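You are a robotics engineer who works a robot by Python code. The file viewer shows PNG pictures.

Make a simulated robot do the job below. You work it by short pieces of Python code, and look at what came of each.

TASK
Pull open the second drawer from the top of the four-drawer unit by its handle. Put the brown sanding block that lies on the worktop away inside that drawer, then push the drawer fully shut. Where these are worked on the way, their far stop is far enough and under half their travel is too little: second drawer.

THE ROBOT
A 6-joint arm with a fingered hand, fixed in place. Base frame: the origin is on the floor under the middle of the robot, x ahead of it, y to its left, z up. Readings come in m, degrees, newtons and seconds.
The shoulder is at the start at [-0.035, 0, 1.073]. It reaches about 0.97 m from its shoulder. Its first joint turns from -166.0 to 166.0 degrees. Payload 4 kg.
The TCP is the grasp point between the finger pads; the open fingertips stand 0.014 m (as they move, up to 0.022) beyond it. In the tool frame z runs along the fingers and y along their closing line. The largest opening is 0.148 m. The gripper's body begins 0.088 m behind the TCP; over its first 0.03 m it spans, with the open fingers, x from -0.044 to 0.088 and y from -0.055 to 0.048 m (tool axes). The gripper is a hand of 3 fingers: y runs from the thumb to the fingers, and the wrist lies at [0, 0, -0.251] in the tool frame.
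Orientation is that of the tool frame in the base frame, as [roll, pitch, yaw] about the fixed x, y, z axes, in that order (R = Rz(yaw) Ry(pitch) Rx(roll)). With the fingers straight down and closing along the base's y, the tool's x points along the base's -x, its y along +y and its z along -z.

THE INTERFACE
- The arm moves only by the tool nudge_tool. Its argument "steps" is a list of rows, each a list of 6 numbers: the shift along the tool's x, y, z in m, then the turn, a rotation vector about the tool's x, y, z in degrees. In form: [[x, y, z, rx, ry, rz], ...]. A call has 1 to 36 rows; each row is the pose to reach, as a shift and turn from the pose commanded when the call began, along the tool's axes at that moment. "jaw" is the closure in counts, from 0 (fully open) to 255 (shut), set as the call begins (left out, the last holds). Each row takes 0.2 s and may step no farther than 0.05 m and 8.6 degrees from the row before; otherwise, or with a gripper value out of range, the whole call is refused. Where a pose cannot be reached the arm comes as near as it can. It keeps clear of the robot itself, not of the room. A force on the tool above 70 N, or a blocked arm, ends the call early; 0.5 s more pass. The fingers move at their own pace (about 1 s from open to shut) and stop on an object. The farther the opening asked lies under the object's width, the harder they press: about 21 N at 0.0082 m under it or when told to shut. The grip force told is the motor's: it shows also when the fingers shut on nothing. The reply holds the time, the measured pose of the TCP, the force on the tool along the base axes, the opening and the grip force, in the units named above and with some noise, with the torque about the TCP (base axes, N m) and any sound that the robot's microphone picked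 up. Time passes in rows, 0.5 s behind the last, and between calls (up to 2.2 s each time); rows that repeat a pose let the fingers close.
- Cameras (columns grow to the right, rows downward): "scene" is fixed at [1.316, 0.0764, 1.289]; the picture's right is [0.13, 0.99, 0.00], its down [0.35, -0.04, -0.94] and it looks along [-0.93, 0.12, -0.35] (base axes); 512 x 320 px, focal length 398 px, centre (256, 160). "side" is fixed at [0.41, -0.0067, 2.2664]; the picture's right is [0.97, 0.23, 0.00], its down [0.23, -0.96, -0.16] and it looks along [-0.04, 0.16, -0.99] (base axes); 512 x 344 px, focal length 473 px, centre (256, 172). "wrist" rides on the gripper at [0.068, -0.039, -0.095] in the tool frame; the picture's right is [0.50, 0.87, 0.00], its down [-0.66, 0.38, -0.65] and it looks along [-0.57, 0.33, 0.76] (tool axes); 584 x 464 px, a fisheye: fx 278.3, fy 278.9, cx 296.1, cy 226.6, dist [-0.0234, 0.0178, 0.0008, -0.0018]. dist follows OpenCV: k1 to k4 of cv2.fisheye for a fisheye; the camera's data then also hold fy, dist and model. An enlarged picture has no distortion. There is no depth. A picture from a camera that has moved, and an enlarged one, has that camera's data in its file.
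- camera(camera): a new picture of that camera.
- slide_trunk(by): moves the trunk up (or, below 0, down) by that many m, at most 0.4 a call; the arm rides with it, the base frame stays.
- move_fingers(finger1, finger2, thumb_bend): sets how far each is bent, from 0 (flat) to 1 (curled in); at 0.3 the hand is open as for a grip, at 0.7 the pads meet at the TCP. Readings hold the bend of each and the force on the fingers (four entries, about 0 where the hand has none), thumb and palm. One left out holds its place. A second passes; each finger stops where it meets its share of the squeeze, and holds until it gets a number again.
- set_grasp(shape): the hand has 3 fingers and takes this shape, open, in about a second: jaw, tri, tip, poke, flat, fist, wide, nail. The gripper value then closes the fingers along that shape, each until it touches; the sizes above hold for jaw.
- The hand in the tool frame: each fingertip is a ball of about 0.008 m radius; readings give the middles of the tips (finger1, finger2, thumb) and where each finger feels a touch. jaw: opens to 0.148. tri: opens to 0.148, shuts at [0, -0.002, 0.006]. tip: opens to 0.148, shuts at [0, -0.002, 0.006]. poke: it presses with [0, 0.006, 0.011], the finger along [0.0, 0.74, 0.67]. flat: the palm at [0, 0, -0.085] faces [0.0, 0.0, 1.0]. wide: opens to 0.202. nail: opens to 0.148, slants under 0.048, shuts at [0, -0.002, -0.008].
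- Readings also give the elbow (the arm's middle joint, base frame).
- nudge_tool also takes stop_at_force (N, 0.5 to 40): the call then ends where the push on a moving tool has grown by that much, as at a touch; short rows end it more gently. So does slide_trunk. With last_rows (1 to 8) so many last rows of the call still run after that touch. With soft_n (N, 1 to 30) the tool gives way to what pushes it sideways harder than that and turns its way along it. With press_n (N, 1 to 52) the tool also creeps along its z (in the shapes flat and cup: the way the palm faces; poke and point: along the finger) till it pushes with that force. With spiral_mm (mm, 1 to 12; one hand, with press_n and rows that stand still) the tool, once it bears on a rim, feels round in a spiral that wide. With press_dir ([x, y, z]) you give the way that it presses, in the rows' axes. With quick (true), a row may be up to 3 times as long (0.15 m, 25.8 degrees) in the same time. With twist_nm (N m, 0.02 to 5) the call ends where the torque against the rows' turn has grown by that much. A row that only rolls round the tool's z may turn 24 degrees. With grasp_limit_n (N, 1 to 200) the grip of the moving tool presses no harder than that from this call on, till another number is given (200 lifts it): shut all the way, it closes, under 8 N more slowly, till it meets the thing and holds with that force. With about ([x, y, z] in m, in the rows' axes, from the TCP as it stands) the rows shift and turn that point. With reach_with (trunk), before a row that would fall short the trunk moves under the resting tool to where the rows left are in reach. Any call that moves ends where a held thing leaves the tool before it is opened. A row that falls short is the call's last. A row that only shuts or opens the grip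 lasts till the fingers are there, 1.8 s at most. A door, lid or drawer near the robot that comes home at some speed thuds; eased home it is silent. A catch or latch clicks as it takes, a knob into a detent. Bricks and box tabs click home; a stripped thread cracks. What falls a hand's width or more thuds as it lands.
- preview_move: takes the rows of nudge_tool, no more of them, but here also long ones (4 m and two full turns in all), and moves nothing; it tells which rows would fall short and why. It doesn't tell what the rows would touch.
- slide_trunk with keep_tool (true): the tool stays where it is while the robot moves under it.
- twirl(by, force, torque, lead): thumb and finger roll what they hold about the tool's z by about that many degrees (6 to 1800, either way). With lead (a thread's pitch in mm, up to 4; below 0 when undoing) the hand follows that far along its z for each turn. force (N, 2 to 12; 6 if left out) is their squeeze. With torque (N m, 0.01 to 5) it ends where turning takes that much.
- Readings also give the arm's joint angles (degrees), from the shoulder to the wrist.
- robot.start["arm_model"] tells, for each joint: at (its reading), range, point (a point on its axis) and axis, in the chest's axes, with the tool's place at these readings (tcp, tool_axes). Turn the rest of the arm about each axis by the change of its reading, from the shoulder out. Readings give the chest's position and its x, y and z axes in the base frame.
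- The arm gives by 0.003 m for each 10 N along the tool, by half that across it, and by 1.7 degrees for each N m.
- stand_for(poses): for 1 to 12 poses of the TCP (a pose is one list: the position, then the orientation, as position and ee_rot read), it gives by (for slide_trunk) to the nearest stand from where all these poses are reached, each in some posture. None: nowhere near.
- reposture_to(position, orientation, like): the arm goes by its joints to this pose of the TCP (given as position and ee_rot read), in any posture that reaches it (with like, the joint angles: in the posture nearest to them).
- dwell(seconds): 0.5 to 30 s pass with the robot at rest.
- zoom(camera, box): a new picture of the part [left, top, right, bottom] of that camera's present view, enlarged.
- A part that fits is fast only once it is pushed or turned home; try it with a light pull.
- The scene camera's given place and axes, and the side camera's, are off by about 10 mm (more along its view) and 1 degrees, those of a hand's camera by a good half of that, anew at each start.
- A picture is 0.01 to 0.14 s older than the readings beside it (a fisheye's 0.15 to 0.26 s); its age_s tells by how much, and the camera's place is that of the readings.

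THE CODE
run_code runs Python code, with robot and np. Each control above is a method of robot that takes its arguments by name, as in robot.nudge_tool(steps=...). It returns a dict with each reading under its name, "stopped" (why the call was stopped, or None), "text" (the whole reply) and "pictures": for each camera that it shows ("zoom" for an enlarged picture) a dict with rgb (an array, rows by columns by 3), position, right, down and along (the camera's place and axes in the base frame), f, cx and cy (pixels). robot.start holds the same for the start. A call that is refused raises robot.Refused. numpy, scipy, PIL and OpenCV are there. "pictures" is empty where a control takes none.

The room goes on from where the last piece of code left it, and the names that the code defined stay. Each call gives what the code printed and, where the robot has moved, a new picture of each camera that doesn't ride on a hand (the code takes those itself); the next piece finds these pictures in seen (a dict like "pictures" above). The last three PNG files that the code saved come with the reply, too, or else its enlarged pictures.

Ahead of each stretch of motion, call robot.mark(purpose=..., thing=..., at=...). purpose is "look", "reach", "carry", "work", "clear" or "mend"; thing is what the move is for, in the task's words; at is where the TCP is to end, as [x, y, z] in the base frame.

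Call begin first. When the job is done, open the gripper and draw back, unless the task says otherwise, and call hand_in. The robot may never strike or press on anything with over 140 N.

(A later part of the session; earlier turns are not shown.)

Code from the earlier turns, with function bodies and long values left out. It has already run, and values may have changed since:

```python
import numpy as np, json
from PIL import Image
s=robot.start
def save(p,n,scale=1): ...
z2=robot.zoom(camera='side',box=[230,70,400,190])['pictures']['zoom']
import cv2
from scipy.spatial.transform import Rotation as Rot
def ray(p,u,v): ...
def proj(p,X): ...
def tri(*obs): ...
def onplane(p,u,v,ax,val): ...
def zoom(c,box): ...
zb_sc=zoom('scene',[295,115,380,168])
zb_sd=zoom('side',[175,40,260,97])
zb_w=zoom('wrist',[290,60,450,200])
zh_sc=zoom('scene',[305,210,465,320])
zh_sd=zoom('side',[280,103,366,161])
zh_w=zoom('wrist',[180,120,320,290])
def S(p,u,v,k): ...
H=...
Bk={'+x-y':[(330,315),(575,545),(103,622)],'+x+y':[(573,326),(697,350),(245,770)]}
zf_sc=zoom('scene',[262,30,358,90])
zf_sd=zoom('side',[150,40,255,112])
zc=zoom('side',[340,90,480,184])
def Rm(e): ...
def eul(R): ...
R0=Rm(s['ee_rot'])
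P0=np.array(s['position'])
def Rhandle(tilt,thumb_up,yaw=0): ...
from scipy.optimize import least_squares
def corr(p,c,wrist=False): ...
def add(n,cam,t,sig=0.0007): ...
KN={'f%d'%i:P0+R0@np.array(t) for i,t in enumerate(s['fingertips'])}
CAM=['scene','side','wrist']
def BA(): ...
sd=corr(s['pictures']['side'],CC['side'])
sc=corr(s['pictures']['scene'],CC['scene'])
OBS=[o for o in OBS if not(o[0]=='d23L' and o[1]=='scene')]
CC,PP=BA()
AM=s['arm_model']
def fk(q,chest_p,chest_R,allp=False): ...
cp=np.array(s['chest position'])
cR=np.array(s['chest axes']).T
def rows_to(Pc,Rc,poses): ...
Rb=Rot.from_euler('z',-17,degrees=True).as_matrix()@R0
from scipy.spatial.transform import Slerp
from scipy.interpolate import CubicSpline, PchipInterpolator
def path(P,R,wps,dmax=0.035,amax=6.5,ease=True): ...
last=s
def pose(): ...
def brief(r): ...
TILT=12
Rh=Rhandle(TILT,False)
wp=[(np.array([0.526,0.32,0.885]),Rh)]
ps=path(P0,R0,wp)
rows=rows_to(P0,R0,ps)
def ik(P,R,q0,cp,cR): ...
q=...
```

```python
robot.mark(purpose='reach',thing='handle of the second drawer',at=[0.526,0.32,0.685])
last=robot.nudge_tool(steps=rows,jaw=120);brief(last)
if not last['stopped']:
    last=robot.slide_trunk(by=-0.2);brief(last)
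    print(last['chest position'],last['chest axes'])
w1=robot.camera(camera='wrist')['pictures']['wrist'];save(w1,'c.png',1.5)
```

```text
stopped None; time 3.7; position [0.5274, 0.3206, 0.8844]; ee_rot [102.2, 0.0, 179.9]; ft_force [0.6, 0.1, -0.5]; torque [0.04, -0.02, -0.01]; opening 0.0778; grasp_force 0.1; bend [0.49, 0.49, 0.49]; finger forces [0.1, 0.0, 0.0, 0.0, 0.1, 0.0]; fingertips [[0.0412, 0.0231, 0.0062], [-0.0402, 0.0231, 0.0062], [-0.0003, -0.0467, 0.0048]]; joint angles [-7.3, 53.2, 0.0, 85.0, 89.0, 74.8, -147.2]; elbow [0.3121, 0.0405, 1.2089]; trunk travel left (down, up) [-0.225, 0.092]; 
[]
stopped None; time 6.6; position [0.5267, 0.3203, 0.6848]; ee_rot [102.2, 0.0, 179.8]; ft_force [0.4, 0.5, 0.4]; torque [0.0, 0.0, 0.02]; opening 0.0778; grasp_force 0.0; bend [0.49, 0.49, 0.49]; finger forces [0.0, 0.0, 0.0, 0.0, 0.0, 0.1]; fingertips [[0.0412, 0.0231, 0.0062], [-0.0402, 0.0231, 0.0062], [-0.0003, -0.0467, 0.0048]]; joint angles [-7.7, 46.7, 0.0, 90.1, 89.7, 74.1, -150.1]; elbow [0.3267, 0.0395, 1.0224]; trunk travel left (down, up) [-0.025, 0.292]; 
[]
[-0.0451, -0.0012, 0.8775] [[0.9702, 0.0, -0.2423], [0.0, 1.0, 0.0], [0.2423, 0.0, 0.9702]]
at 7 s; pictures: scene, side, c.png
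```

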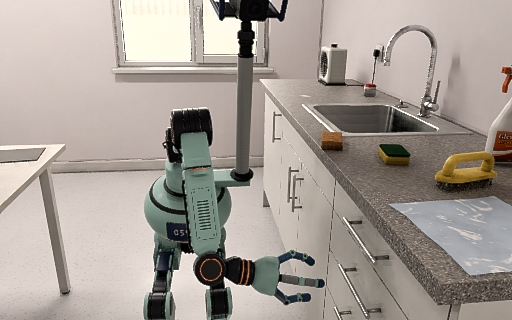

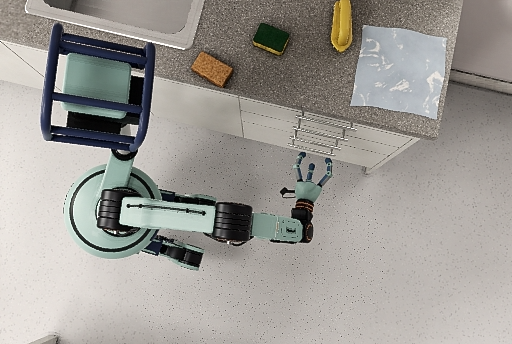

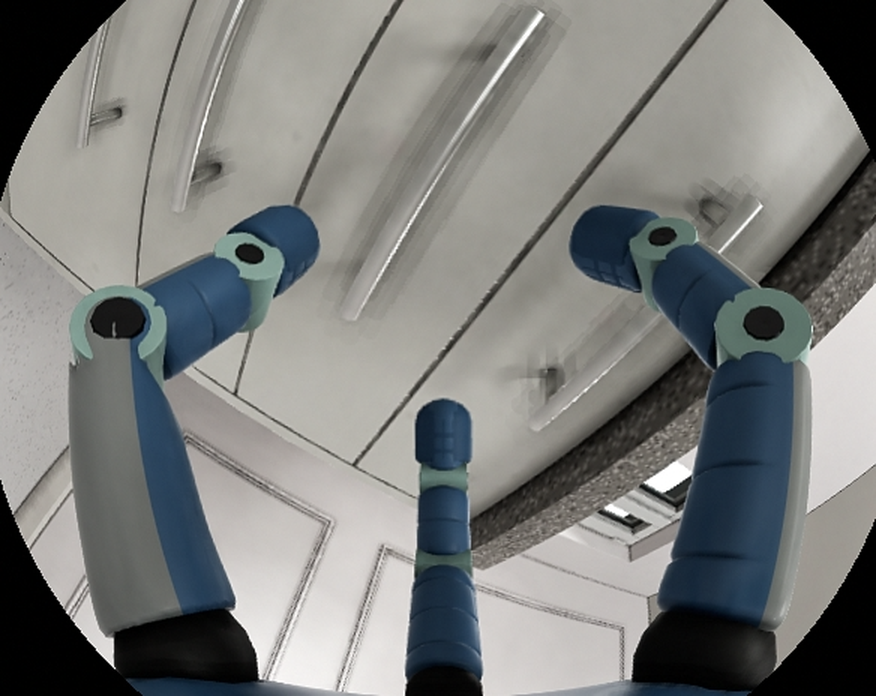

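```python
w1c=corr(w1,CC['wrist'])
for n in ('1L','1R','2L','2R','3R','foot2L'): print(n,(proj(w1c,PP[n])*1.5+.25).round(1))
for n,(u,v) in {'2L':(538,10),'2R':(350,317),'1L':(756,200),'1R':(535,427),'3R':(178,210)}.items(): add(n,'wrist',S(w1,u,v,1.5),.005)
zb2=zoom('side',[170,35,256,93]);save(zb2,'a.png',2)
zf2=zoom('scene',[262,234,390,314]);save(zf2,'b.png',2)
P,R=pose()
for t in last['fingertips']: print(proj(corr(zf2,CC['scene']),P+R@np.array(t))*2+.5)
CC,PP=BA()
```

```text
1L [765.3 207. ]
1R [544.7 426.5]
2L [552.9  18. ]
2R [360.8 317.6]
3R [187.5 209.6]
foot2L [524.6  56. ]
[399.83755703 252.07249499]
[471.45814639 418.0261304 ]
[369.82640582 521.8732879 ]
cost 9.696525066647894
scene [ 0.52  0.35 -0.63] [-0.0027 -0.0056 -0.0004]
side [ 0.01 -0.24 -0.1 ] [-0.0046  0.0086 -0.0097]
wrist [ 0.22 -0.03 -0.11] [ 0.0026 -0.0006  0.005 ]
+x+y [0.2105 0.4852 0.9366]
+x-y [0.1936 0.4285 0.9362]
-x+y [0.1063 0.5178 0.9362]
-x-y [0.0885 0.4608 0.9357]
1L [0.4274 0.428  0.7975]
1R [0.6281 0.4275 0.7975]
2L [0.427  0.428  0.6533]
2R [0.628  0.4274 0.6532]
3L [0.427  0.4276 0.5094]
3R [0.6276 0.4274 0.5094]
4L [0.427  0.4272 0.3889]
bot [0.1919 0.4277 0.9102]
corner [0.849  0.4246 0.911 ]
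cornerb [0.8493 0.4252 0.872 ]
d23L [0.2278 0.4683 0.5781]
d34L [0.2279 0.4683 0.4336]
foot2L [0.4484 0.4667 0.6512]
at 7 s; pictures: a.png, b.png
```

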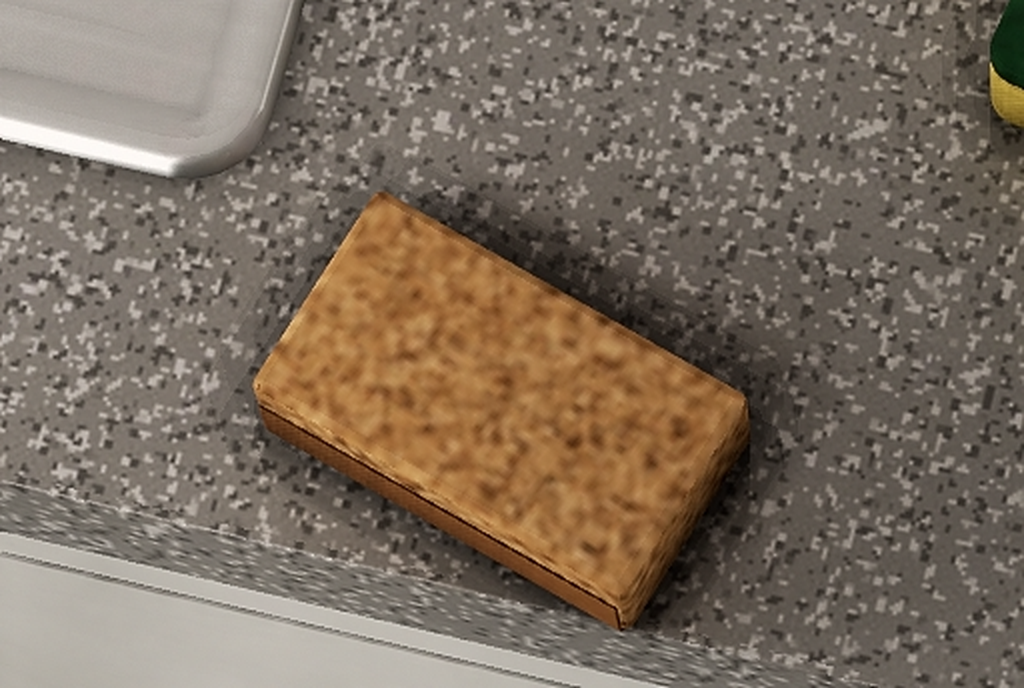

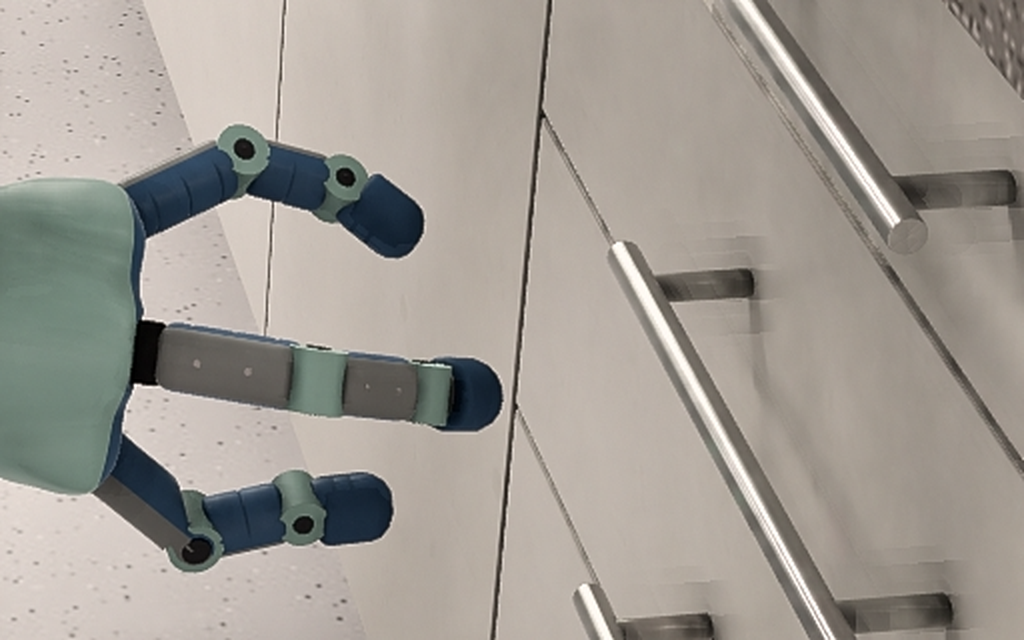

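```python
r=robot.camera(camera='wrist');w2=r['pictures']['wrist'];save(w2,'c.png',1.5)
print(r['text'][:200]);print(w2['position'],w1['position'])
zw2=zoom('wrist',[190,0,400,230]);save(zw2,'a.png',1.5)
zs2=zoom('side',[270,110,380,184]);save(zs2,'b.png',2)
for i,t in enumerate(last['fingertips']): KN['g%d'%i]=P+R@np.array(t);print(proj(corr(zs2,CC['side']),KN['g%d'%i])*2+.5)
add('g0','scene',S(zf2,397,230,2),.002);add('g1','scene',S(zf2,474,395,2),.002);add('g2','scene',S(zf2,365,507,2),.002)
for n in ('2L','2R','foot2L'): print(n,(proj(corr(zw2,CC['wrist']),PP[n])*1.5+.25).round(1))
```

```text
taken
[0.4623 0.2197 0.6678] [0.4623 0.2197 0.6678]
[318.29820084 412.68692759]
[537.02679182 464.39691696]
[398.65258893 514.67047784]
2L [664.8  85.5]
2R [267.3 822.9]
foot2L [591.3 232.3]
at 7 s; pictures: c.png, a.png, b.png
```

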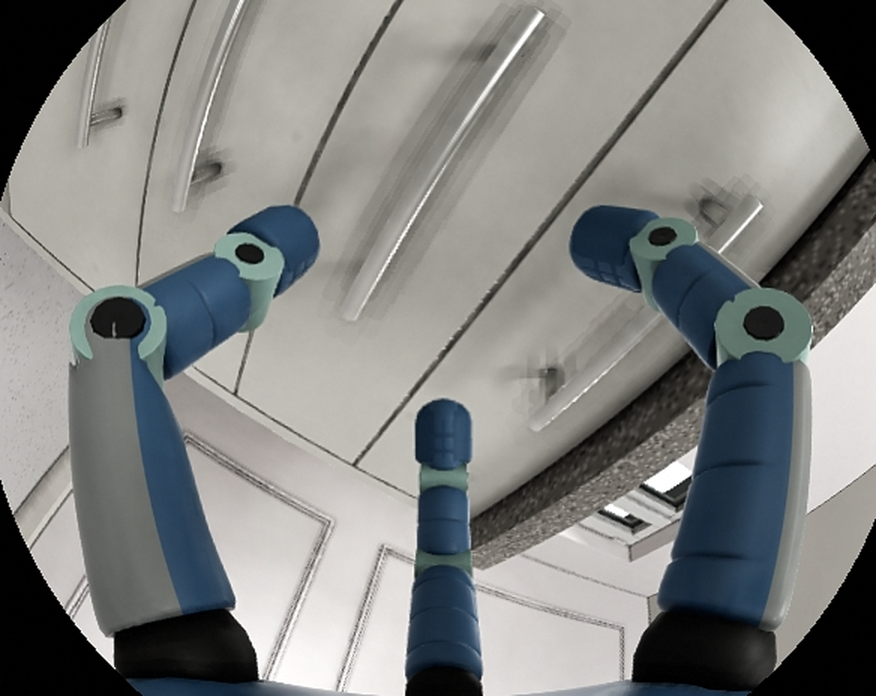

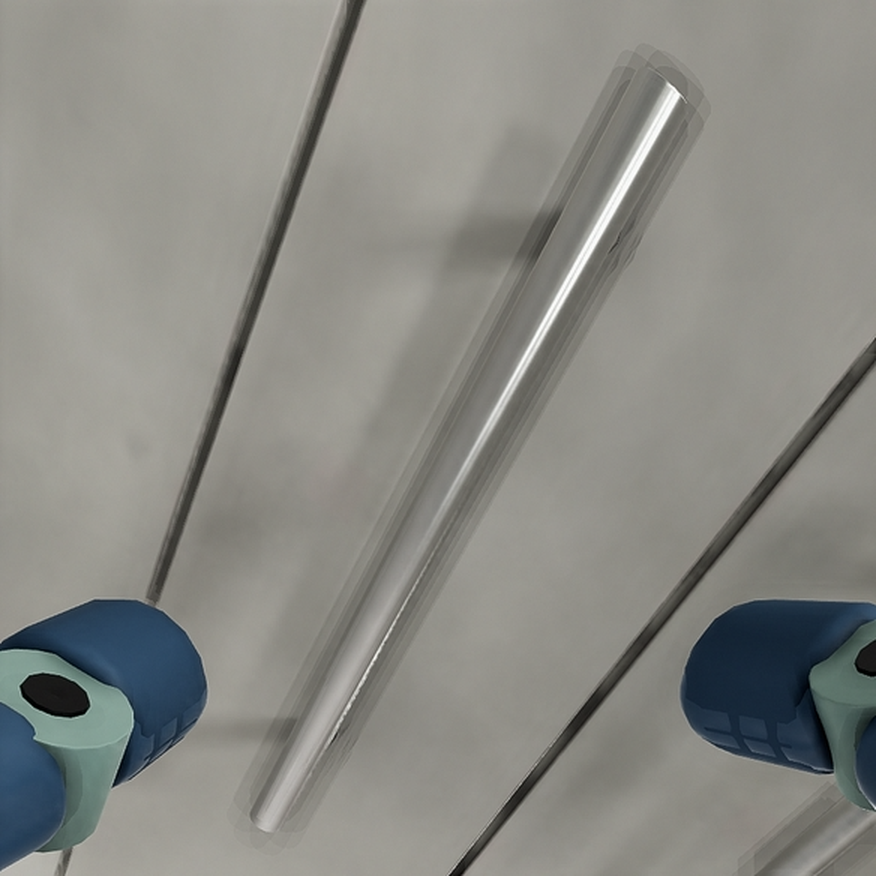

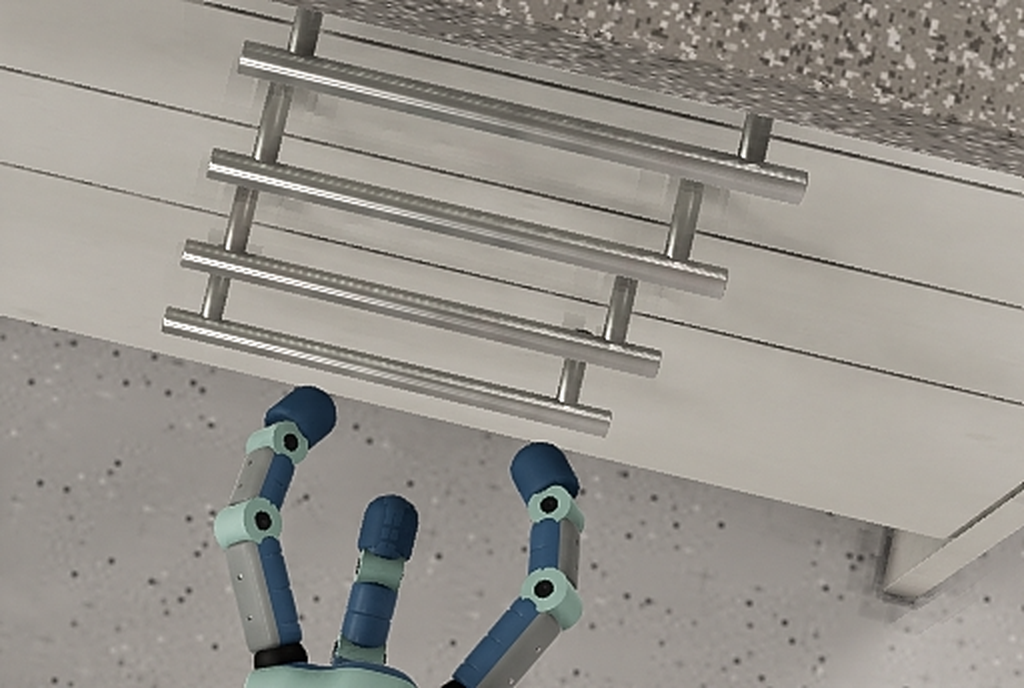

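```python
add('g0','side',S(zs2,312,411,2),.002);add('g1','side',S(zs2,538,467,2),.002);add('g2','side',S(zs2,392,519,2),.002)
add('2L','wrist',S(zw2,667,82,1.5),.003);add('2R','wrist',S(zw2,264,824,1.5),.003)
add('-x-y','side',S(zb2,255,383,2),.001);add('-x+y','side',S(zb2,381,192,2),.001)
CC,PP=BA()
zb2c=corr(zb2,CC['side'])
for uv in [(253,385),(381,190),(748,398),(620,598)]: print(onplane(zb2c,uv[0]/2,uv[1]/2,2,PP['+x+y'][2]))
print('sink corner',[onplane(zb2c,u/2,v/2,2,0.91) for u,v in [(180,178),(240,160),(270,115),(300,10)]])
```

```text
cost 12.002490946935161
scene [ 0.58  0.31 -0.68] [-0.0017 -0.0039 -0.0014]
side [ 0.03 -0.18 -0.14] [-0.0055  0.0093 -0.0103]
wrist [ 0.18 -0.03 -0.16] [ 0.0024 -0.0007  0.0065]
+x+y [0.2111 0.4851 0.9366]
+x-y [0.1942 0.4284 0.9362]
-x+y [0.1076 0.5174 0.9362]
-x-y [0.0897 0.4607 0.9359]
1L [0.4281 0.4283 0.7972]
1R [0.6289 0.428  0.7972]
2L [0.4278 0.4282 0.6533]
2R [0.6289 0.4277 0.6531]
3L [0.4279 0.4279 0.5097]
3R [0.6285 0.4279 0.5097]
4L [0.4279 0.4274 0.3896]
bot [0.1925 0.4277 0.9102]
corner [0.85   0.4251 0.9106]
cornerb [0.8504 0.4257 0.8716]
d23L [0.2289 0.4683 0.5785]
d34L [0.229  0.4683 0.4343]
foot2L [0.4492 0.4669 0.6512]
[0.0899 0.4598 0.9366]
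[0.1082 0.5176 0.9366]
[0.2118 0.4854 0.9366]
[0.1934 0.427  0.9366]
sink corner [array([0.0509, 0.5193, 0.91  ]), array([0.0647, 0.5277, 0.91  ]), array([0.0691, 0.5414, 0.91  ]), array([0.0693, 0.5712, 0.91  ])]
at 7 s; pictures: none, as the robot has not moved
```

```python
def go(wps,dmax=0.035,amax=6.5,extra=0,**kw):
    global last
    P,R=pose();ps=path(P,R,wps,dmax,amax);ps+= [ps[-1]]*extra
    last=robot.nudge_tool(steps=rows_to(P,R,ps),**kw);brief(last);return last
bar=np.array([0.528,0.428,0.653])
Pg=bar+0.004*Rh[:,1]+0.008*Rh[:,2]
robot.mark(purpose='reach',thing='handle of the second drawer',at=list(Pg))
go([(Pg,Rh)],dmax=0.025)
if not last['stopped'] and np.linalg.norm(last['ft_force'])<4:
    last=robot.nudge_tool(steps=[[0]*6],jaw=255);brief(last);print(last['text'])
save(robot.camera(camera='wrist')['pictures']['wrist'],'c.png',1.5)
save(zoom('scene',[290,240,418,320]),'a.png',2)
```

```text
stopped None; time 8.6; position [0.5279, 0.4365, 0.6548]; ee_rot [101.8, 0.2, -179.8]; ft_force [-0.3, -0.2, 0.1]; torque [0.01, -0.01, 0.05]; opening 0.0778; grasp_force 0.0; bend [0.49, 0.49, 0.49]; finger forces [0.1, 0.1, 0.1, 0.0, 0.0, 0.0]; fingertips [[0.0412, 0.0231, 0.0062], [-0.0402, 0.0231, 0.0062], [-0.0003, -0.0467, 0.0048]]; joint angles [-18.6, 54.1, 0.0, 80.5, 96.9, 66.8, -148.3]; elbow [0.3293, 0.1011, 0.9787]; trunk travel left (down, up) [-0.025, 0.292]; 
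[]
stopped None; time 12.3; position [0.5282, 0.4375, 0.6551]; ee_rot [101.8, 0.2, -179.8]; ft_force [-0.4, 4.6, 0.5]; torque [0.04, -0.02, 0.03]; opening 0.0047; grasp_force 20.9; bend [0.71, 0.71, 0.68]; finger forces [0.0, 0.0, 0.0, 0.0, 11.2, 0.0]; fingertips [[0.0047, 0.0021, 0.0049], [-0.0052, 0.0024, 0.005], [0.0002, -0.0103, 0.0045]]; joint angles [-18.7, 54.2, 0.0, 80.4, 97.0, 66.7, -148.3]; elbow [0.3285, 0.1033, 0.9787]; trunk travel left (down, up) [-0.025, 0.292]; 
[]
time: 12.3
position: [0.5282, 0.4375, 0.6551]
ee_rot: [101.8, 0.2, -179.8]
ft_force: [-0.4, 4.6, 0.5]
mean force: [0.01, 0.25, -0.06]
torque: [0.04, -0.02, 0.03]
opening: 0.0047
grasp_force: 20.9
shape: jaw
bend: [0.71, 0.71, 0.68]
finger forces: [0.0, 0.0, 0.0, 0.0, 11.2, 0.0]
fingertips: [[0.0047, 0.0021, 0.0049], [-0.0052, 0.0024, 0.005], [0.0002, -0.0103, 0.0045]]
touch: [-, -, [-0.0001, -0.0079, -0.0023]]
joint angles: [-18.7, 54.2, 0.0, 80.4, 97.0, 66.7, -148.3]
elbow: [0.3285, 0.1033, 0.9787]
joints allow a turn about the tool's z of: [320.0, -20.0]
trunk travel left (down, up): [-0.025, 0.292]
chest position: [-0.0451, -0.0009, 0.8774]
chest axes: [[0.9702, -0.0001, -0.2423], [0.0, 1.0, -0.0004], [0.2423, 0.0004, 0.9702]]
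at 12 s; pictures: scene, side, c.png, a.png
```

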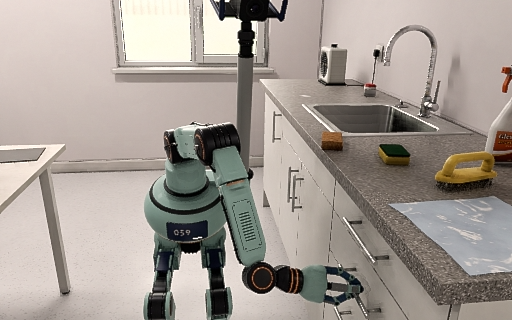

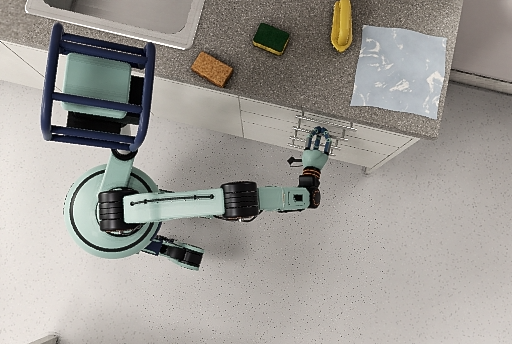

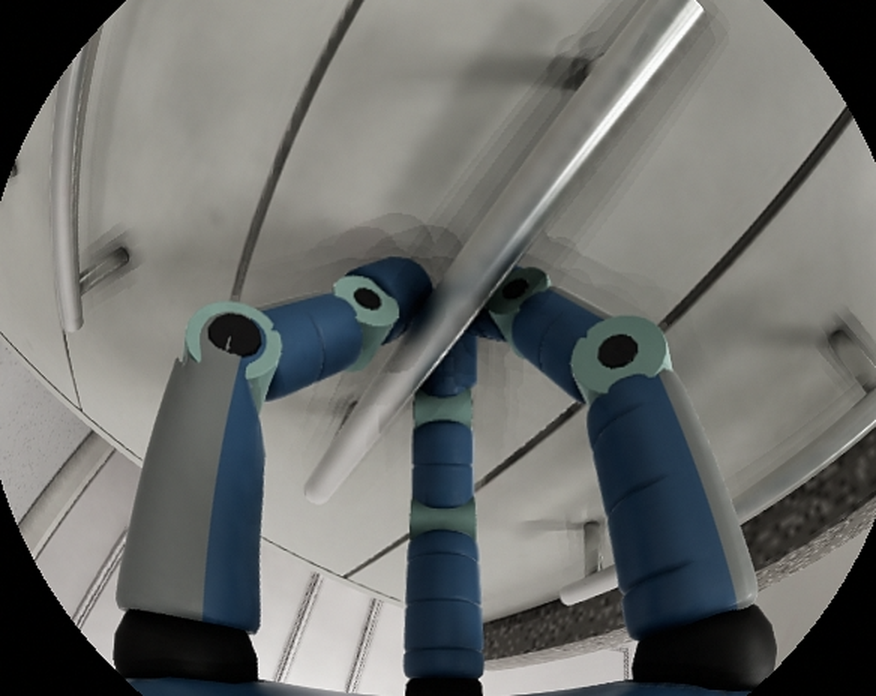

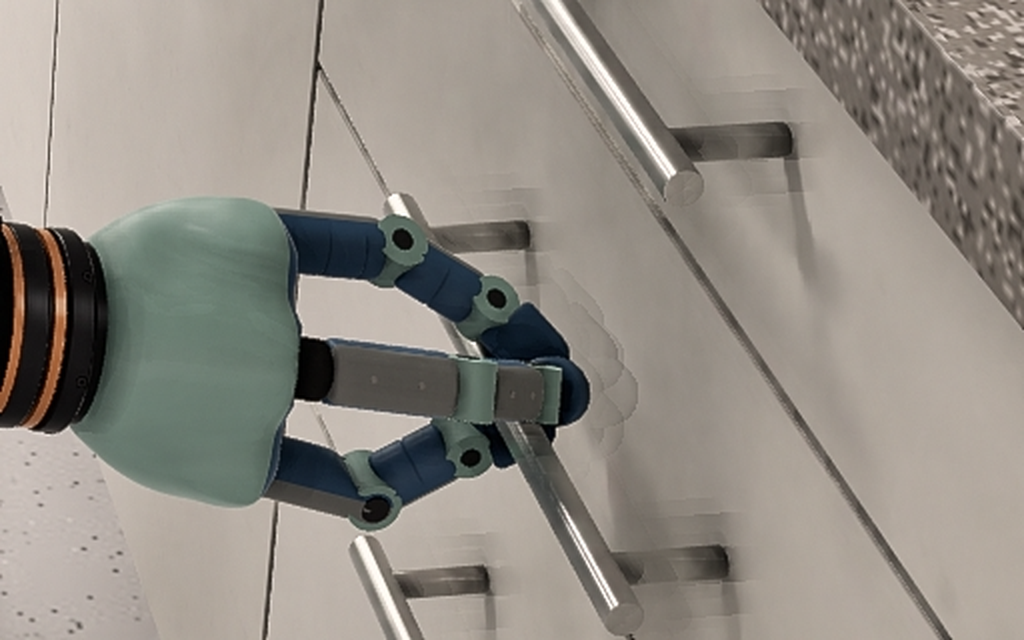

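```python
Pclosed=np.array(last['position'])
robot.mark(purpose='work',thing='second drawer',at=[0.528,0.2365,0.655])
go([(np.array([0.528,0.2365,0.655]),Rh)],dmax=0.014,soft_n=8);print(last['text'])
save(zoom('side',[220,80,420,214]),'a.png',2)
```

```text
stopped None; time 16.4; position [0.5273, 0.2367, 0.6548]; ee_rot [101.7, 0.2, -179.9]; ft_force [1.5, 4.0, -0.8]; torque [0.02, 0.0, 0.03]; opening 0.0055; grasp_force 21.2; bend [0.71, 0.71, 0.68]; finger forces [0.0, 0.0, 0.0, 0.0, 17.4, 0.1]; fingertips [[0.0047, 0.0023, 0.0039], [-0.0045, 0.0015, 0.0042], [0.0002, -0.0091, 0.0037]]; joint angles [0.9, 50.4, 0.0, 88.9, 84.0, 80.1, -153.1]; elbow [0.34, -0.0063, 0.997]; trunk travel left (down, up) [-0.025, 0.292]; 
[]
time: 16.4
position: [0.5273, 0.2367, 0.6548]
ee_rot: [101.7, 0.2, -179.9]
ft_force: [1.5, 4.0, -0.8]
torque: [0.02, 0.0, 0.03]
opening: 0.0055
grasp_force: 21.2
shape: jaw
bend: [0.71, 0.71, 0.68]
finger forces: [0.0, 0.0, 0.0, 0.0, 17.4, 0.1]
fingertips: [[0.0047, 0.0023, 0.0039], [-0.0045, 0.0015, 0.0042], [0.0002, -0.0091, 0.0037]]
touch: [-, -, [-0.0004, -0.0062, -0.0016]]
joint angles: [0.9, 50.4, 0.0, 88.9, 84.0, 80.1, -153.1]
elbow: [0.34, -0.0063, 0.997]
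joints allow a turn about the tool's z of: [320.0, -20.0]
trunk travel left (down, up): [-0.025, 0.292]
chest position: [-0.0451, -0.001, 0.8774]
chest axes: [[0.9702, -0.0001, -0.2423], [0.0, 1.0, -0.0002], [0.2423, 0.0002, 0.9702]]
at 16 s; pictures: scene, side, a.png
```

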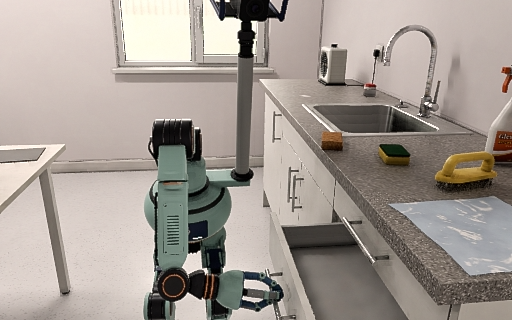

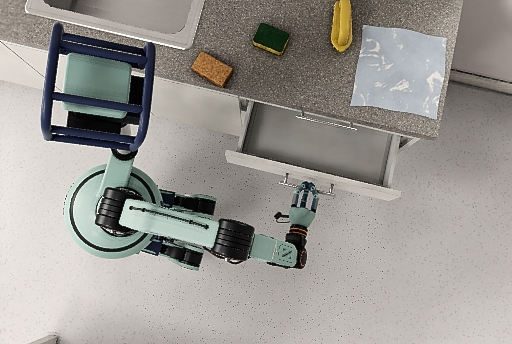

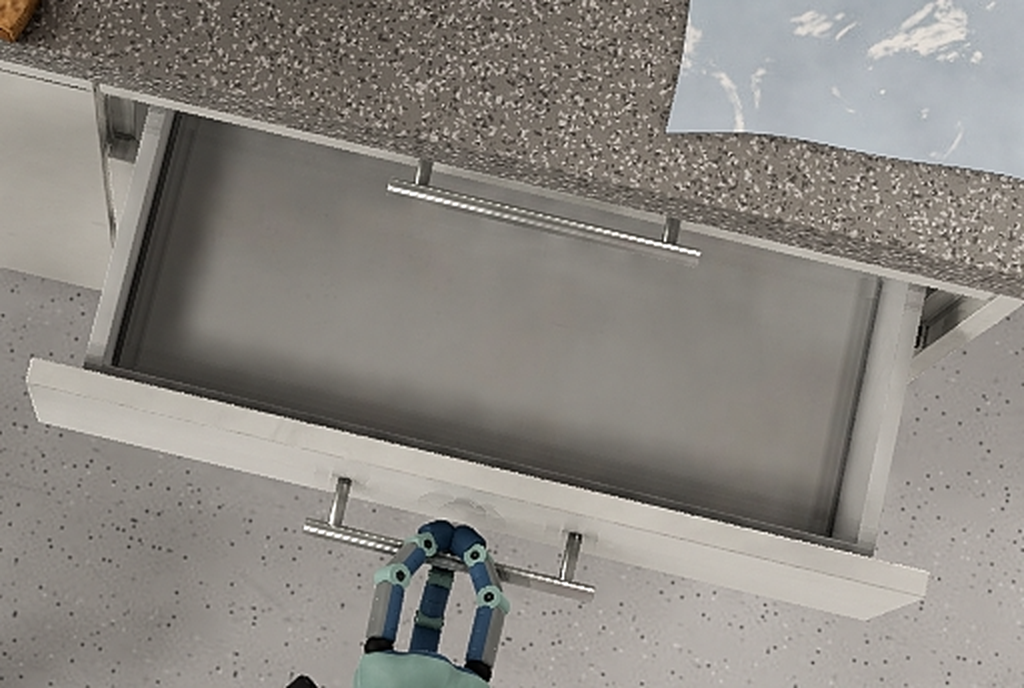

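```python
P,R=pose()
ps=[(np.array([0.528,y,0.655]),Rh) for y in np.arange(0.2267,-0.06,-0.01)]
print(len(ps),robot.preview_move(steps=rows_to(P,R,ps))['text'])
robot.mark(purpose='work',thing='second drawer',at=[0.528,0.05,0.655])
last=robot.nudge_tool(steps=rows_to(P,R,ps),stop_at_force=9);brief(last);print(last['text'])
save(zoom('side',[180,80,420,241]),'a.png',2)
```

```text
29 every row is in reach
fingertips at the last pose, as now bent (base frame): [[0.523, -0.05, 0.658], [0.533, -0.05, 0.658], [0.528, -0.052, 0.647]]
stopped stopped in row 29: the force on the tool changed by as much as was asked; the commanded pose now lies on the row's line, as far along as the tool got; time 28.3; position [0.5285, -0.0341, 0.655]; ee_rot [102.1, -0.5, -180.0]; ft_force [-0.8, 3.8, 0.5]; torque [0.02, -0.02, -0.02]; opening 0.0055; grasp_force 21.0; bend [0.72, 0.72, 0.68]; finger forces [0.0, 0.0, 0.0, 0.0, 19.1, 0.1]; fingertips [[0.0053, 0.0008, 0.0042], [-0.0046, 0.0012, 0.0032], [0.0002, -0.0091, 0.0037]]; joint angles [26.3, 58.8, 0.0, 70.2, 65.8, 100.0, -147.5]; elbow [0.3186, -0.1498, 0.9539]; trunk travel left (down, up) [-0.026, 0.291]; 
[]
time: 28.3
position: [0.5285, -0.0341, 0.655]
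ee_rot: [102.1, -0.5, -180.0]
ft_force: [-0.8, 3.8, 0.5]
torque: [0.02, -0.02, -0.02]
opening: 0.0055
grasp_force: 21.0
shape: jaw
bend: [0.72, 0.72, 0.68]
finger forces: [0.0, 0.0, 0.0, 0.0, 19.1, 0.1]
fingertips: [[0.0053, 0.0008, 0.0042], [-0.0046, 0.0012, 0.0032], [0.0002, -0.0091, 0.0037]]
touch: [-, -, [-0.0003, -0.0055, 0.0001]]
joint angles: [26.3, 58.8, 0.0, 70.2, 65.8, 100.0, -147.5]
elbow: [0.3186, -0.1498, 0.9539]
joints allow a turn about the tool's z of: [320.0, -20.0]
trunk travel left (down, up): [-0.026, 0.291]
chest position: [-0.045, -0.001, 0.8774]
chest axes: [[0.9702, -0.0001, -0.2424], [0.0, 1.0, -0.0002], [0.2424, 0.0002, 0.9702]]
stopped in row 29: the force on the tool changed by as much as was asked; the commanded pose now lies on the row's line, as far along as the tool got
at 28 s; pictures: scene, side, a.png
```

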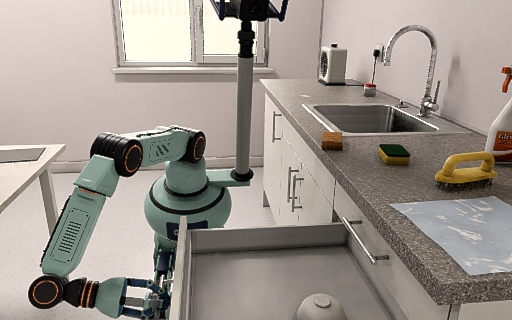

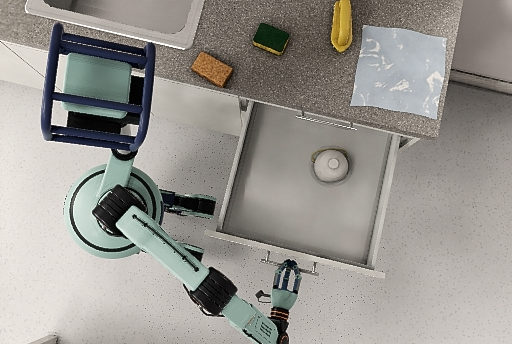

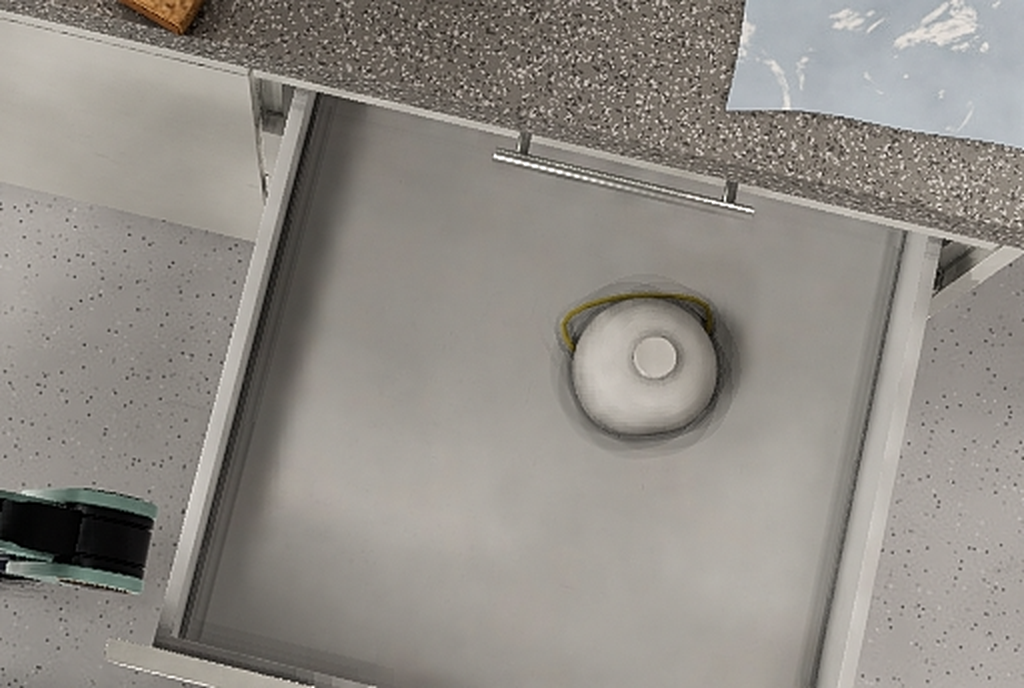

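```python
Popen=np.array(last['position'])
sd=corr(seen['side'],CC['side']);sc=corr(seen['scene'],CC['scene'])
print('mask top',tri((sd,333.3,163.5),(sc,322,301)))
print('mast',tri((sd,122,155),(sc,242,176)))
za=zoom('scene',[160,195,360,320]);save(za,'a.png',2)
zb=zoom('side',[195,195,315,276]);save(zb,'b.png',2)
yawb=np.degrees(np.arctan2(*(0.5*(PP['+x+y']+PP['+x-y']-PP['-x+y']-PP['-x-y']))[[1,0]]));print(yawb)
cb=np.array([0.1508,0.4725,0.0])
Rb=Rot.from_euler('z',yawb,degrees=True).as_matrix()@R0
Rb2=Rot.from_euler('z',180,degrees=True).as_matrix()@Rb
for R in (Rb,Rb2):
    print(robot.stand_for(poses=[[0.154,0.484,z]+list(eul(R)) for z in (0.926,1.0)])['text'])
cp=np.array(last['chest position']);cR=np.array(last['chest axes']).T
P,R=pose()
wp=[(P-0.05*Rh[:,2],Rh),(np.array([0.52,-0.07,0.78]),Rhandle(30,False)),(np.array([0.40,0.2,0.96]),Rhandle(70,False,-8)),(np.array([0.154,0.484,1.01]),Rb)]
ps=path(P,R,wp,0.04,7);print(len(ps));print(robot.preview_move(steps=rows_to(P,R,ps))['text'])
q=last['joint angles']
for p,Rr in ps+[(np.array([0.154,0.484,0.926]),Rb)]:
    q,e=ik(p,Rr,q,cp,cR);print(p.round(3),q.round(0),round(e,4),np.round(fk(q,cp,cR,True)[3],2))
```

```text
mask top (array([0.5923, 0.3297, 0.677 ]), [0.0004, 0.0004])
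mast (array([-0.114 ,  0.1991,  0.7028]), [0.0129, 0.0129])
-17.223557673247175
by: 0.2
by: None
26
would fall short: row 21, 22, 23, 24, 25, 26 (row 21: the arm would meet the robot's body; short by 0.01 m and 1.0 degrees; the last pose is in reach with the trunk moved by 0.05 m; with reach_with the robot looks for a place from which the rows are in reach)
fingertips at the last pose, as now bent (base frame): [[0.149, 0.486, 1.005], [0.159, 0.483, 1.005], [0.151, 0.475, 1.005]]
[ 0.528 -0.049  0.656] [  27.   60.    0.   68.   65.  101. -147.] 0.0 [ 0.32 -0.16  0.95]
[ 0.528 -0.077  0.661] [  30.   61.    0.   64.   64.  104. -145.] 0.0 [ 0.31 -0.17  0.94]
[ 0.528 -0.082  0.676] [  30.   58.    0.   66.   63.  103. -145.] 0.0 [ 0.31 -0.17  0.96]
[ 0.526 -0.079  0.716] [  30.   49.    0.   72.   60.   99. -143.] 0.0 [ 0.3  -0.16  1.01]
[ 0.522 -0.074  0.761] [  30.   41.    0.   76.   57.   96. -140.] 0.0 [ 0.28 -0.14  1.06]
[ 0.518 -0.066  0.792] [  29.   35.    0.   79.   54.   94. -137.] 0.0 [ 0.26 -0.12  1.1 ]
[ 0.511 -0.051  0.818] [  27.   28.    0.   83.   52.   90. -134.] 0.0 [ 0.24 -0.1   1.13]
[ 0.502 -0.028  0.843] [  25.   22.    0.   88.   50.   87. -130.] 0.0 [ 0.22 -0.07  1.16]
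[0.49  0.001 0.867] [  22.   15.    0.   92.   47.   83. -125.] 0.0 [ 0.19 -0.05  1.18]
[0.477 0.034 0.889] [  17.    9.    0.   95.   44.   79. -118.] 0.0 [ 0.16 -0.03  1.2 ]
[0.462 0.07  0.908] [  11.    3.    0.   98.   40.   75. -110.] 0.0 [ 0.13 -0.01  1.22]
[0.446 0.107 0.926] [   4.   -2.    0.   99.   35.   72. -100.] 0.0 [ 0.1  -0.    1.23]
[0.43  0.143 0.941] [ -5.  -5.   0.  99.  28.  69. -89.] 0.0 [ 0.08 -0.    1.23]
[0.413 0.177 0.953] [-14.  -7.   0.  99.  20.  68. -76.] 0.0 [ 0.07 -0.    1.24]
[0.396 0.207 0.962] [-22.  -8.   0.  98.  13.  68. -65.] 0.0 [ 0.06 -0.01  1.24]
[0.378 0.235 0.97 ] [-29.  -8.   0.  97.   8.  68. -55.] 0.0 [ 0.06 -0.01  1.24]
[0.358 0.264 0.977] [-37.  -7.   0.  95.   3.  70. -46.] 0.0 [ 0.07 -0.01  1.24]
[0.336 0.292 0.984] [-44.  -6.   0.  94.  -1.  72. -37.] 0.0 [ 0.07 -0.    1.24]
[0.313 0.321 0.99 ] [-51.  -5.   0.  91.  -5.  74. -28.] 0.0 [0.08 0.01 1.23]
[0.289 0.349 0.996] [-57.  -2.   0.  89.  -8.  77. -20.] 0.0 [0.09 0.02 1.23]
[0.263 0.377 1.001] [-63.   1.   0.  85. -10.  80. -13.] 0.0 [0.09 0.04 1.23]
[0.237 0.405 1.005] [-69.   4.   0.  81. -12.  83.  -7.] 0.0 [0.1  0.06 1.22]
[0.209 0.433 1.008] [-74.   9.   0.  77. -13.  87.  -1.] 0.0 [0.1  0.09 1.22]
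[0.182 0.458 1.009] [-78.  13.   0.  72. -14.  90.   3.] 0.0 [0.09 0.12 1.21]
[0.163 0.476 1.01 ] [-81.  16.   0.  68. -14.  93.   6.] 0.0 [0.09 0.14 1.2 ]
[0.154 0.484 1.01 ] [-82.  18.   0.  66. -14.  94.   8.] 0.0 [0.09 0.15 1.2 ]
[0.154 0.484 0.926] [-79.  17.   0.  81. -14.  80.   9.] 0.0 [0.09 0.14 1.2 ]
at 28 s; pictures: scene, side, a.png, b.png
```

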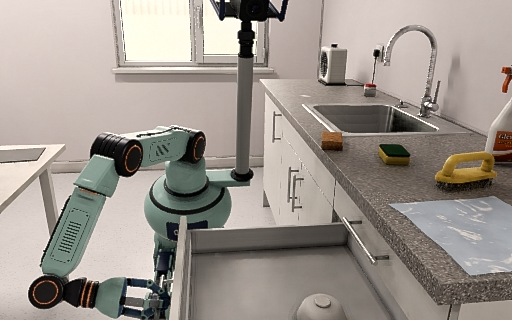

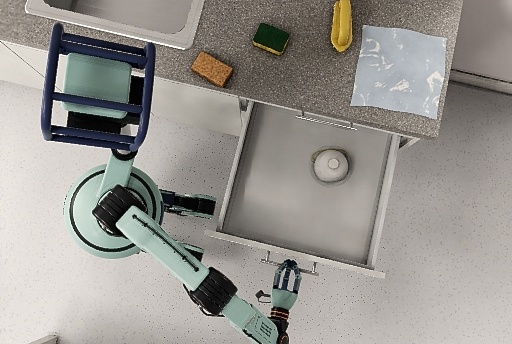

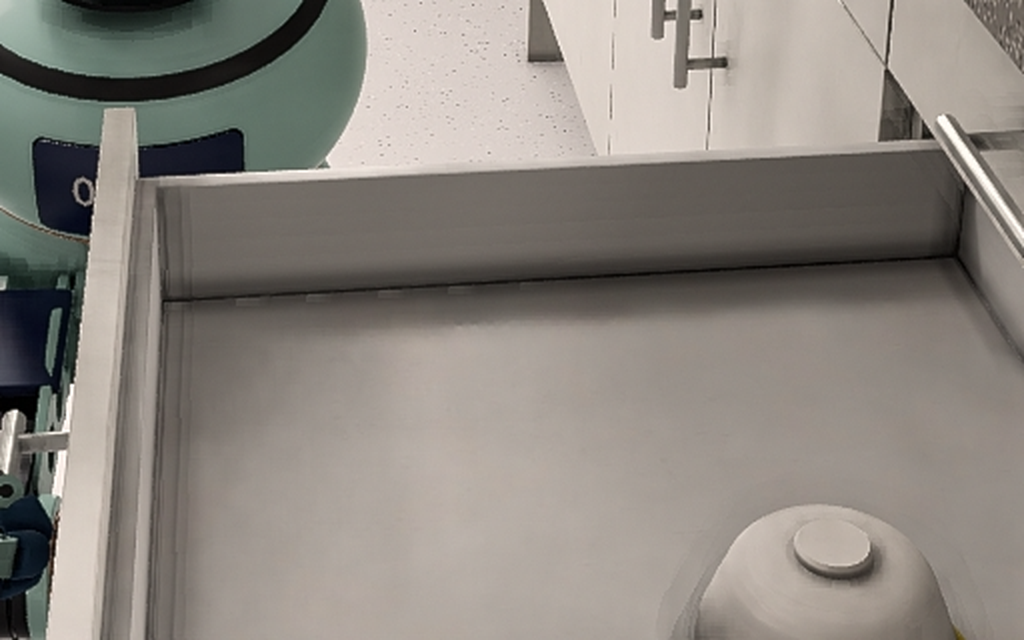

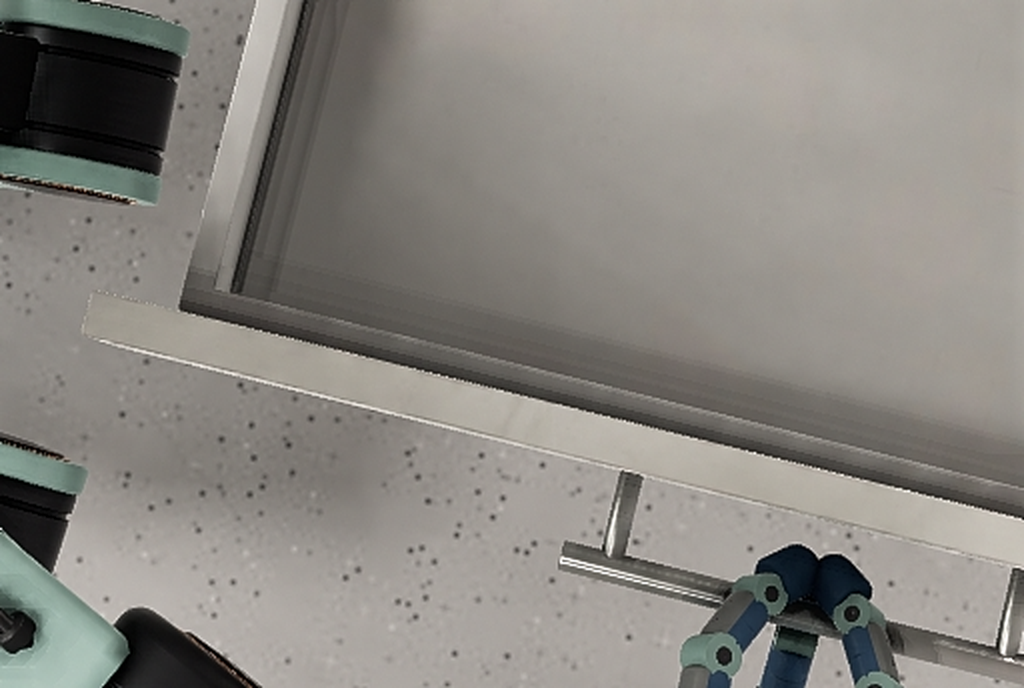

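```python
print('floor',onplane(corr(za,CC['scene']),163/2,300/2,0,0.275),onplane(corr(za,CC['scene']),957/2,257/2,0,0.275),'wall top',onplane(corr(za,CC['scene']),160/2,186/2,0,0.275),onplane(corr(zb,CC['side']),233/2,292/2,2,0.68))
P,R=pose()
robot.mark(purpose='clear',thing='handle of the second drawer',at=list(P-0.055*Rh[:,2]+[0,0,0.2]))
last=robot.nudge_tool(steps=[[0]*6],jaw=130);brief(last)
go([(P-0.055*Rh[:,2],Rh)],dmax=0.02)
if not last['stopped'] and np.linalg.norm(last['ft_force'])<3:
    last=robot.slide_trunk(by=0.2);brief(last)
P,R=pose()
Pb=cb+0.012*Rb[:,1];Pb[2]=0.926
wp=[(np.array([0.42,0.17,0.99]),Rhandle(58,False,-6)),(np.array([Pb[0],Pb[1],1.02]),Rb)]
ps=path(P,R,wp,0.04,7);print(len(ps));print(robot.preview_move(steps=rows_to(P,R,ps+[(Pb,Rb)]))['text'])
cp=np.array(last['chest position']);cR=np.array(last['chest axes']).T
q=last['joint angles']
for p,Rr in ps+[(Pb,Rb)]:
    q,e=ik(p,Rr,q,cp,cR);print(p.round(3),q.round(0),round(e,4),np.round(fk(q,cp,cR,True)[3],2))
```

```text
floor [0.275  0.0238 0.619 ] [0.275  0.5069 0.6155] wall top [0.275  0.0253 0.6949] [0.2762 0.0227 0.68  ]
stopped None; time 29.8; position [0.5286, -0.0341, 0.655]; ee_rot [102.1, -0.4, -179.9]; ft_force [0.2, -0.4, -0.4]; torque [0.03, 0.02, -0.02]; opening 0.0718; grasp_force 0.0; bend [0.51, 0.51, 0.5]; finger forces [0.0, 0.0, 0.0, 0.1, 0.1, 0.0]; fingertips [[0.0383, 0.022, 0.0059], [-0.0385, 0.0223, 0.0061], [-0.0001, -0.044, 0.0062]]; joint angles [26.3, 58.7, 0.0, 70.2, 65.8, 100.0, -147.5]; elbow [0.3186, -0.1498, 0.9539]; trunk travel left (down, up) [-0.026, 0.291]; 
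[]
stopped None; time 31.5; position [0.5278, -0.0898, 0.667]; ee_rot [102.3, -0.1, 180.0]; ft_force [-0.8, -0.8, -0.1]; torque [0.0, -0.02, 0.01]; opening 0.0722; grasp_force 0.0; bend [0.51, 0.51, 0.5]; finger forces [0.0, 0.0, 0.0, 0.0, 0.0, 0.0]; fingertips [[0.0383, 0.022, 0.0059], [-0.0385, 0.0223, 0.0061], [-0.0001, -0.044, 0.0062]]; joint angles [30.7, 61.2, 0.0, 62.5, 63.9, 105.3, -144.6]; elbow [0.3042, -0.1762, 0.9397]; trunk travel left (down, up) [-0.026, 0.291]; 
[]
stopped None; time 34.3; position [0.528, -0.0911, 0.8678]; ee_rot [102.3, -0.1, 180.0]; ft_force [0.1, -0.3, 0.3]; torque [-0.01, -0.01, -0.01]; opening 0.0722; grasp_force 0.1; bend [0.51, 0.51, 0.5]; finger forces [0.1, 0.0, 0.1, 0.0, 0.1, 0.1]; fingertips [[0.0383, 0.022, 0.0059], [-0.0385, 0.0223, 0.0061], [-0.0001, -0.044, 0.0062]]; joint angles [30.0, 68.0, 0.0, 55.9, 63.6, 105.2, -140.4]; elbow [0.2927, -0.1816, 1.1257]; trunk travel left (down, up) [-0.226, 0.091]; 
[]
22
every row is in reach
fingertips at the last pose, as now bent (base frame): [[0.126, 0.519, 0.921], [0.199, 0.496, 0.921], [0.143, 0.445, 0.92]]
[ 0.525 -0.081  0.874] [  29.   65.    0.   60.   63.  103. -141.] 0.0 [ 0.29 -0.18  1.14]
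[ 0.52  -0.06   0.886] [  28.   59.    0.   69.   61.   98. -143.] 0.0 [ 0.29 -0.16  1.18]
[ 0.511 -0.032  0.903] [  26.   51.    0.   79.   60.   91. -144.] 0.0 [ 0.28 -0.14  1.23]
[ 0.499 -0.     0.922] [  23.   43.    0.   88.   59.   84. -143.] 0.0 [ 0.26 -0.11  1.28]
[0.487 0.031 0.939] [  19.   35.    0.   95.   58.   77. -141.] 0.0 [ 0.24 -0.08  1.31]
[0.474 0.062 0.954] [  15.   28.    0.  101.   57.   70. -137.] 0.0 [ 0.22 -0.06  1.35]
[0.46  0.093 0.968] [  11.   22.    0.  106.   55.   64. -131.] 0.0 [ 0.19 -0.03  1.37]
[0.445 0.123 0.979] [   5.   17.    0.  110.   52.   57. -124.] 0.0 [ 0.17 -0.01  1.39]
[0.429 0.153 0.987] [  -1.   12.    0.  112.   46.   52. -115.] 0.0 [0.14 0.   1.41]
[0.413 0.183 0.992] [  -8.    9.    0.  114.   41.   47. -104.] 0.0 [0.12 0.01 1.42]
[0.395 0.212 0.996] [-14.   7.   0. 115.  36.  44. -94.] 0.0 [0.11 0.02 1.42]
[0.376 0.241 1.001] [-20.   6.   0. 116.  30.  41. -83.] 0.0 [0.1  0.03 1.43]
[0.356 0.269 1.004] [-27.   5.   0. 116.  22.  40. -70.] 0.0 [0.09 0.03 1.43]
[0.334 0.298 1.008] [-34.   5.   0. 115.  14.  40. -57.] 0.0 [0.09 0.04 1.43]
[0.311 0.326 1.011] [-40.   6.   0. 114.   7.  41. -44.] 0.0 [0.08 0.05 1.43]
[0.287 0.354 1.014] [-47.   7.   0. 112.   1.  43. -32.] 0.0 [0.08 0.06 1.43]
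[0.261 0.381 1.016] [-53.   9.   0. 109.  -4.  46. -22.] 0.0 [0.08 0.08 1.42]
[0.235 0.408 1.018] [-59.  12.   0. 106.  -7.  50. -14.] 0.0 [0.08 0.1  1.42]
[0.208 0.435 1.019] [-64.  15.   0. 102.  -9.  54.  -6.] 0.0 [0.08 0.12 1.41]
[0.182 0.459 1.02 ] [-68.  18.   0.  97. -10.  59.  -1.] 0.0 [0.08 0.14 1.4 ]
[0.163 0.476 1.02 ] [-71.  21.   0.  94. -10.  62.   3.] 0.0 [0.08 0.16 1.4 ]
[0.154 0.484 1.02 ] [-73.  22.   0.  92. -10.  63.   4.] 0.0 [0.07 0.17 1.39]
[0.154 0.484 0.926] [-71.  29.   0.  98. -12.  51.   5.] 0.0 [0.09 0.2  1.37]
at 34 s; pictures: scene, side
```

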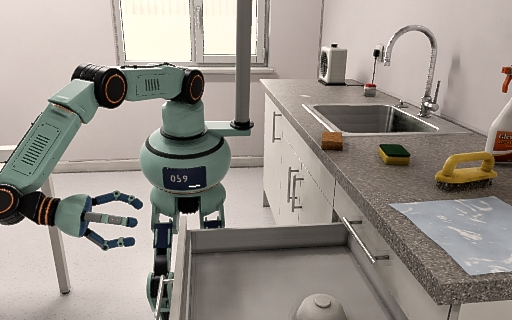

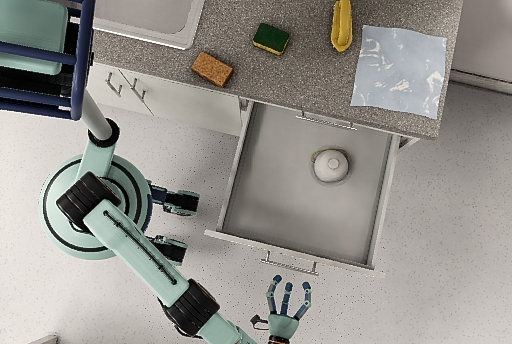

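```python
robot.mark(purpose='reach',thing='brown sanding block',at=[float(Pb[0]),float(Pb[1]),1.02])
last=robot.nudge_tool(steps=rows_to(P,R,ps),jaw=36);brief(last)
w3=robot.camera(camera='wrist')['pictures']['wrist'];w3c=corr(w3,CC['wrist'])
im=cv2.resize(np.ascontiguousarray(w3['rgb']).astype(np.uint8),None,fx=2,fy=2,interpolation=cv2.INTER_CUBIC)
for n in ('+x+y','+x-y','-x+y','-x-y'):
    u=proj(w3c,PP[n])*2+.5;print(n,u.round(1));cv2.circle(im,tuple(int(round(a)) for a in u),4,(0,255,0),1)
P,R=pose()
for t in last['fingertips']:
    X=Pb+Rb@np.array(t);X[2]=0.9365;u=proj(w3c,X)*2+.5;cv2.circle(im,tuple(int(round(a)) for a in u),5,(255,0,0),2)
Image.fromarray(im).save('c.png')
```

```text
stopped None; time 39.3; position [0.1542, 0.4863, 1.0211]; ee_rot [179.8, 0.1, 162.7]; ft_force [0.8, 0.6, 0.5]; torque [-0.03, -0.02, -0.01]; opening 0.1259; grasp_force 0.0; bend [0.36, 0.36, 0.36]; finger forces [0.0, 0.0, 0.0, 0.1, 0.0, 0.0]; fingertips [[0.0621, 0.0348, 0.0068], [-0.062, 0.0361, 0.0061], [0.0006, -0.0718, 0.0063]]; joint angles [-72.5, 22.3, 0.0, 91.6, -10.4, 63.3, 4.2]; elbow [0.0722, 0.1724, 1.3903]; trunk travel left (down, up) [-0.226, 0.091]; 
[]
+x+y [552.6 410.7]
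+x-y [411.9 348.9]
-x+y [717.6 170.4]
-x-y [549.8  72.8]
at 39 s; pictures: scene, side, c.png
```

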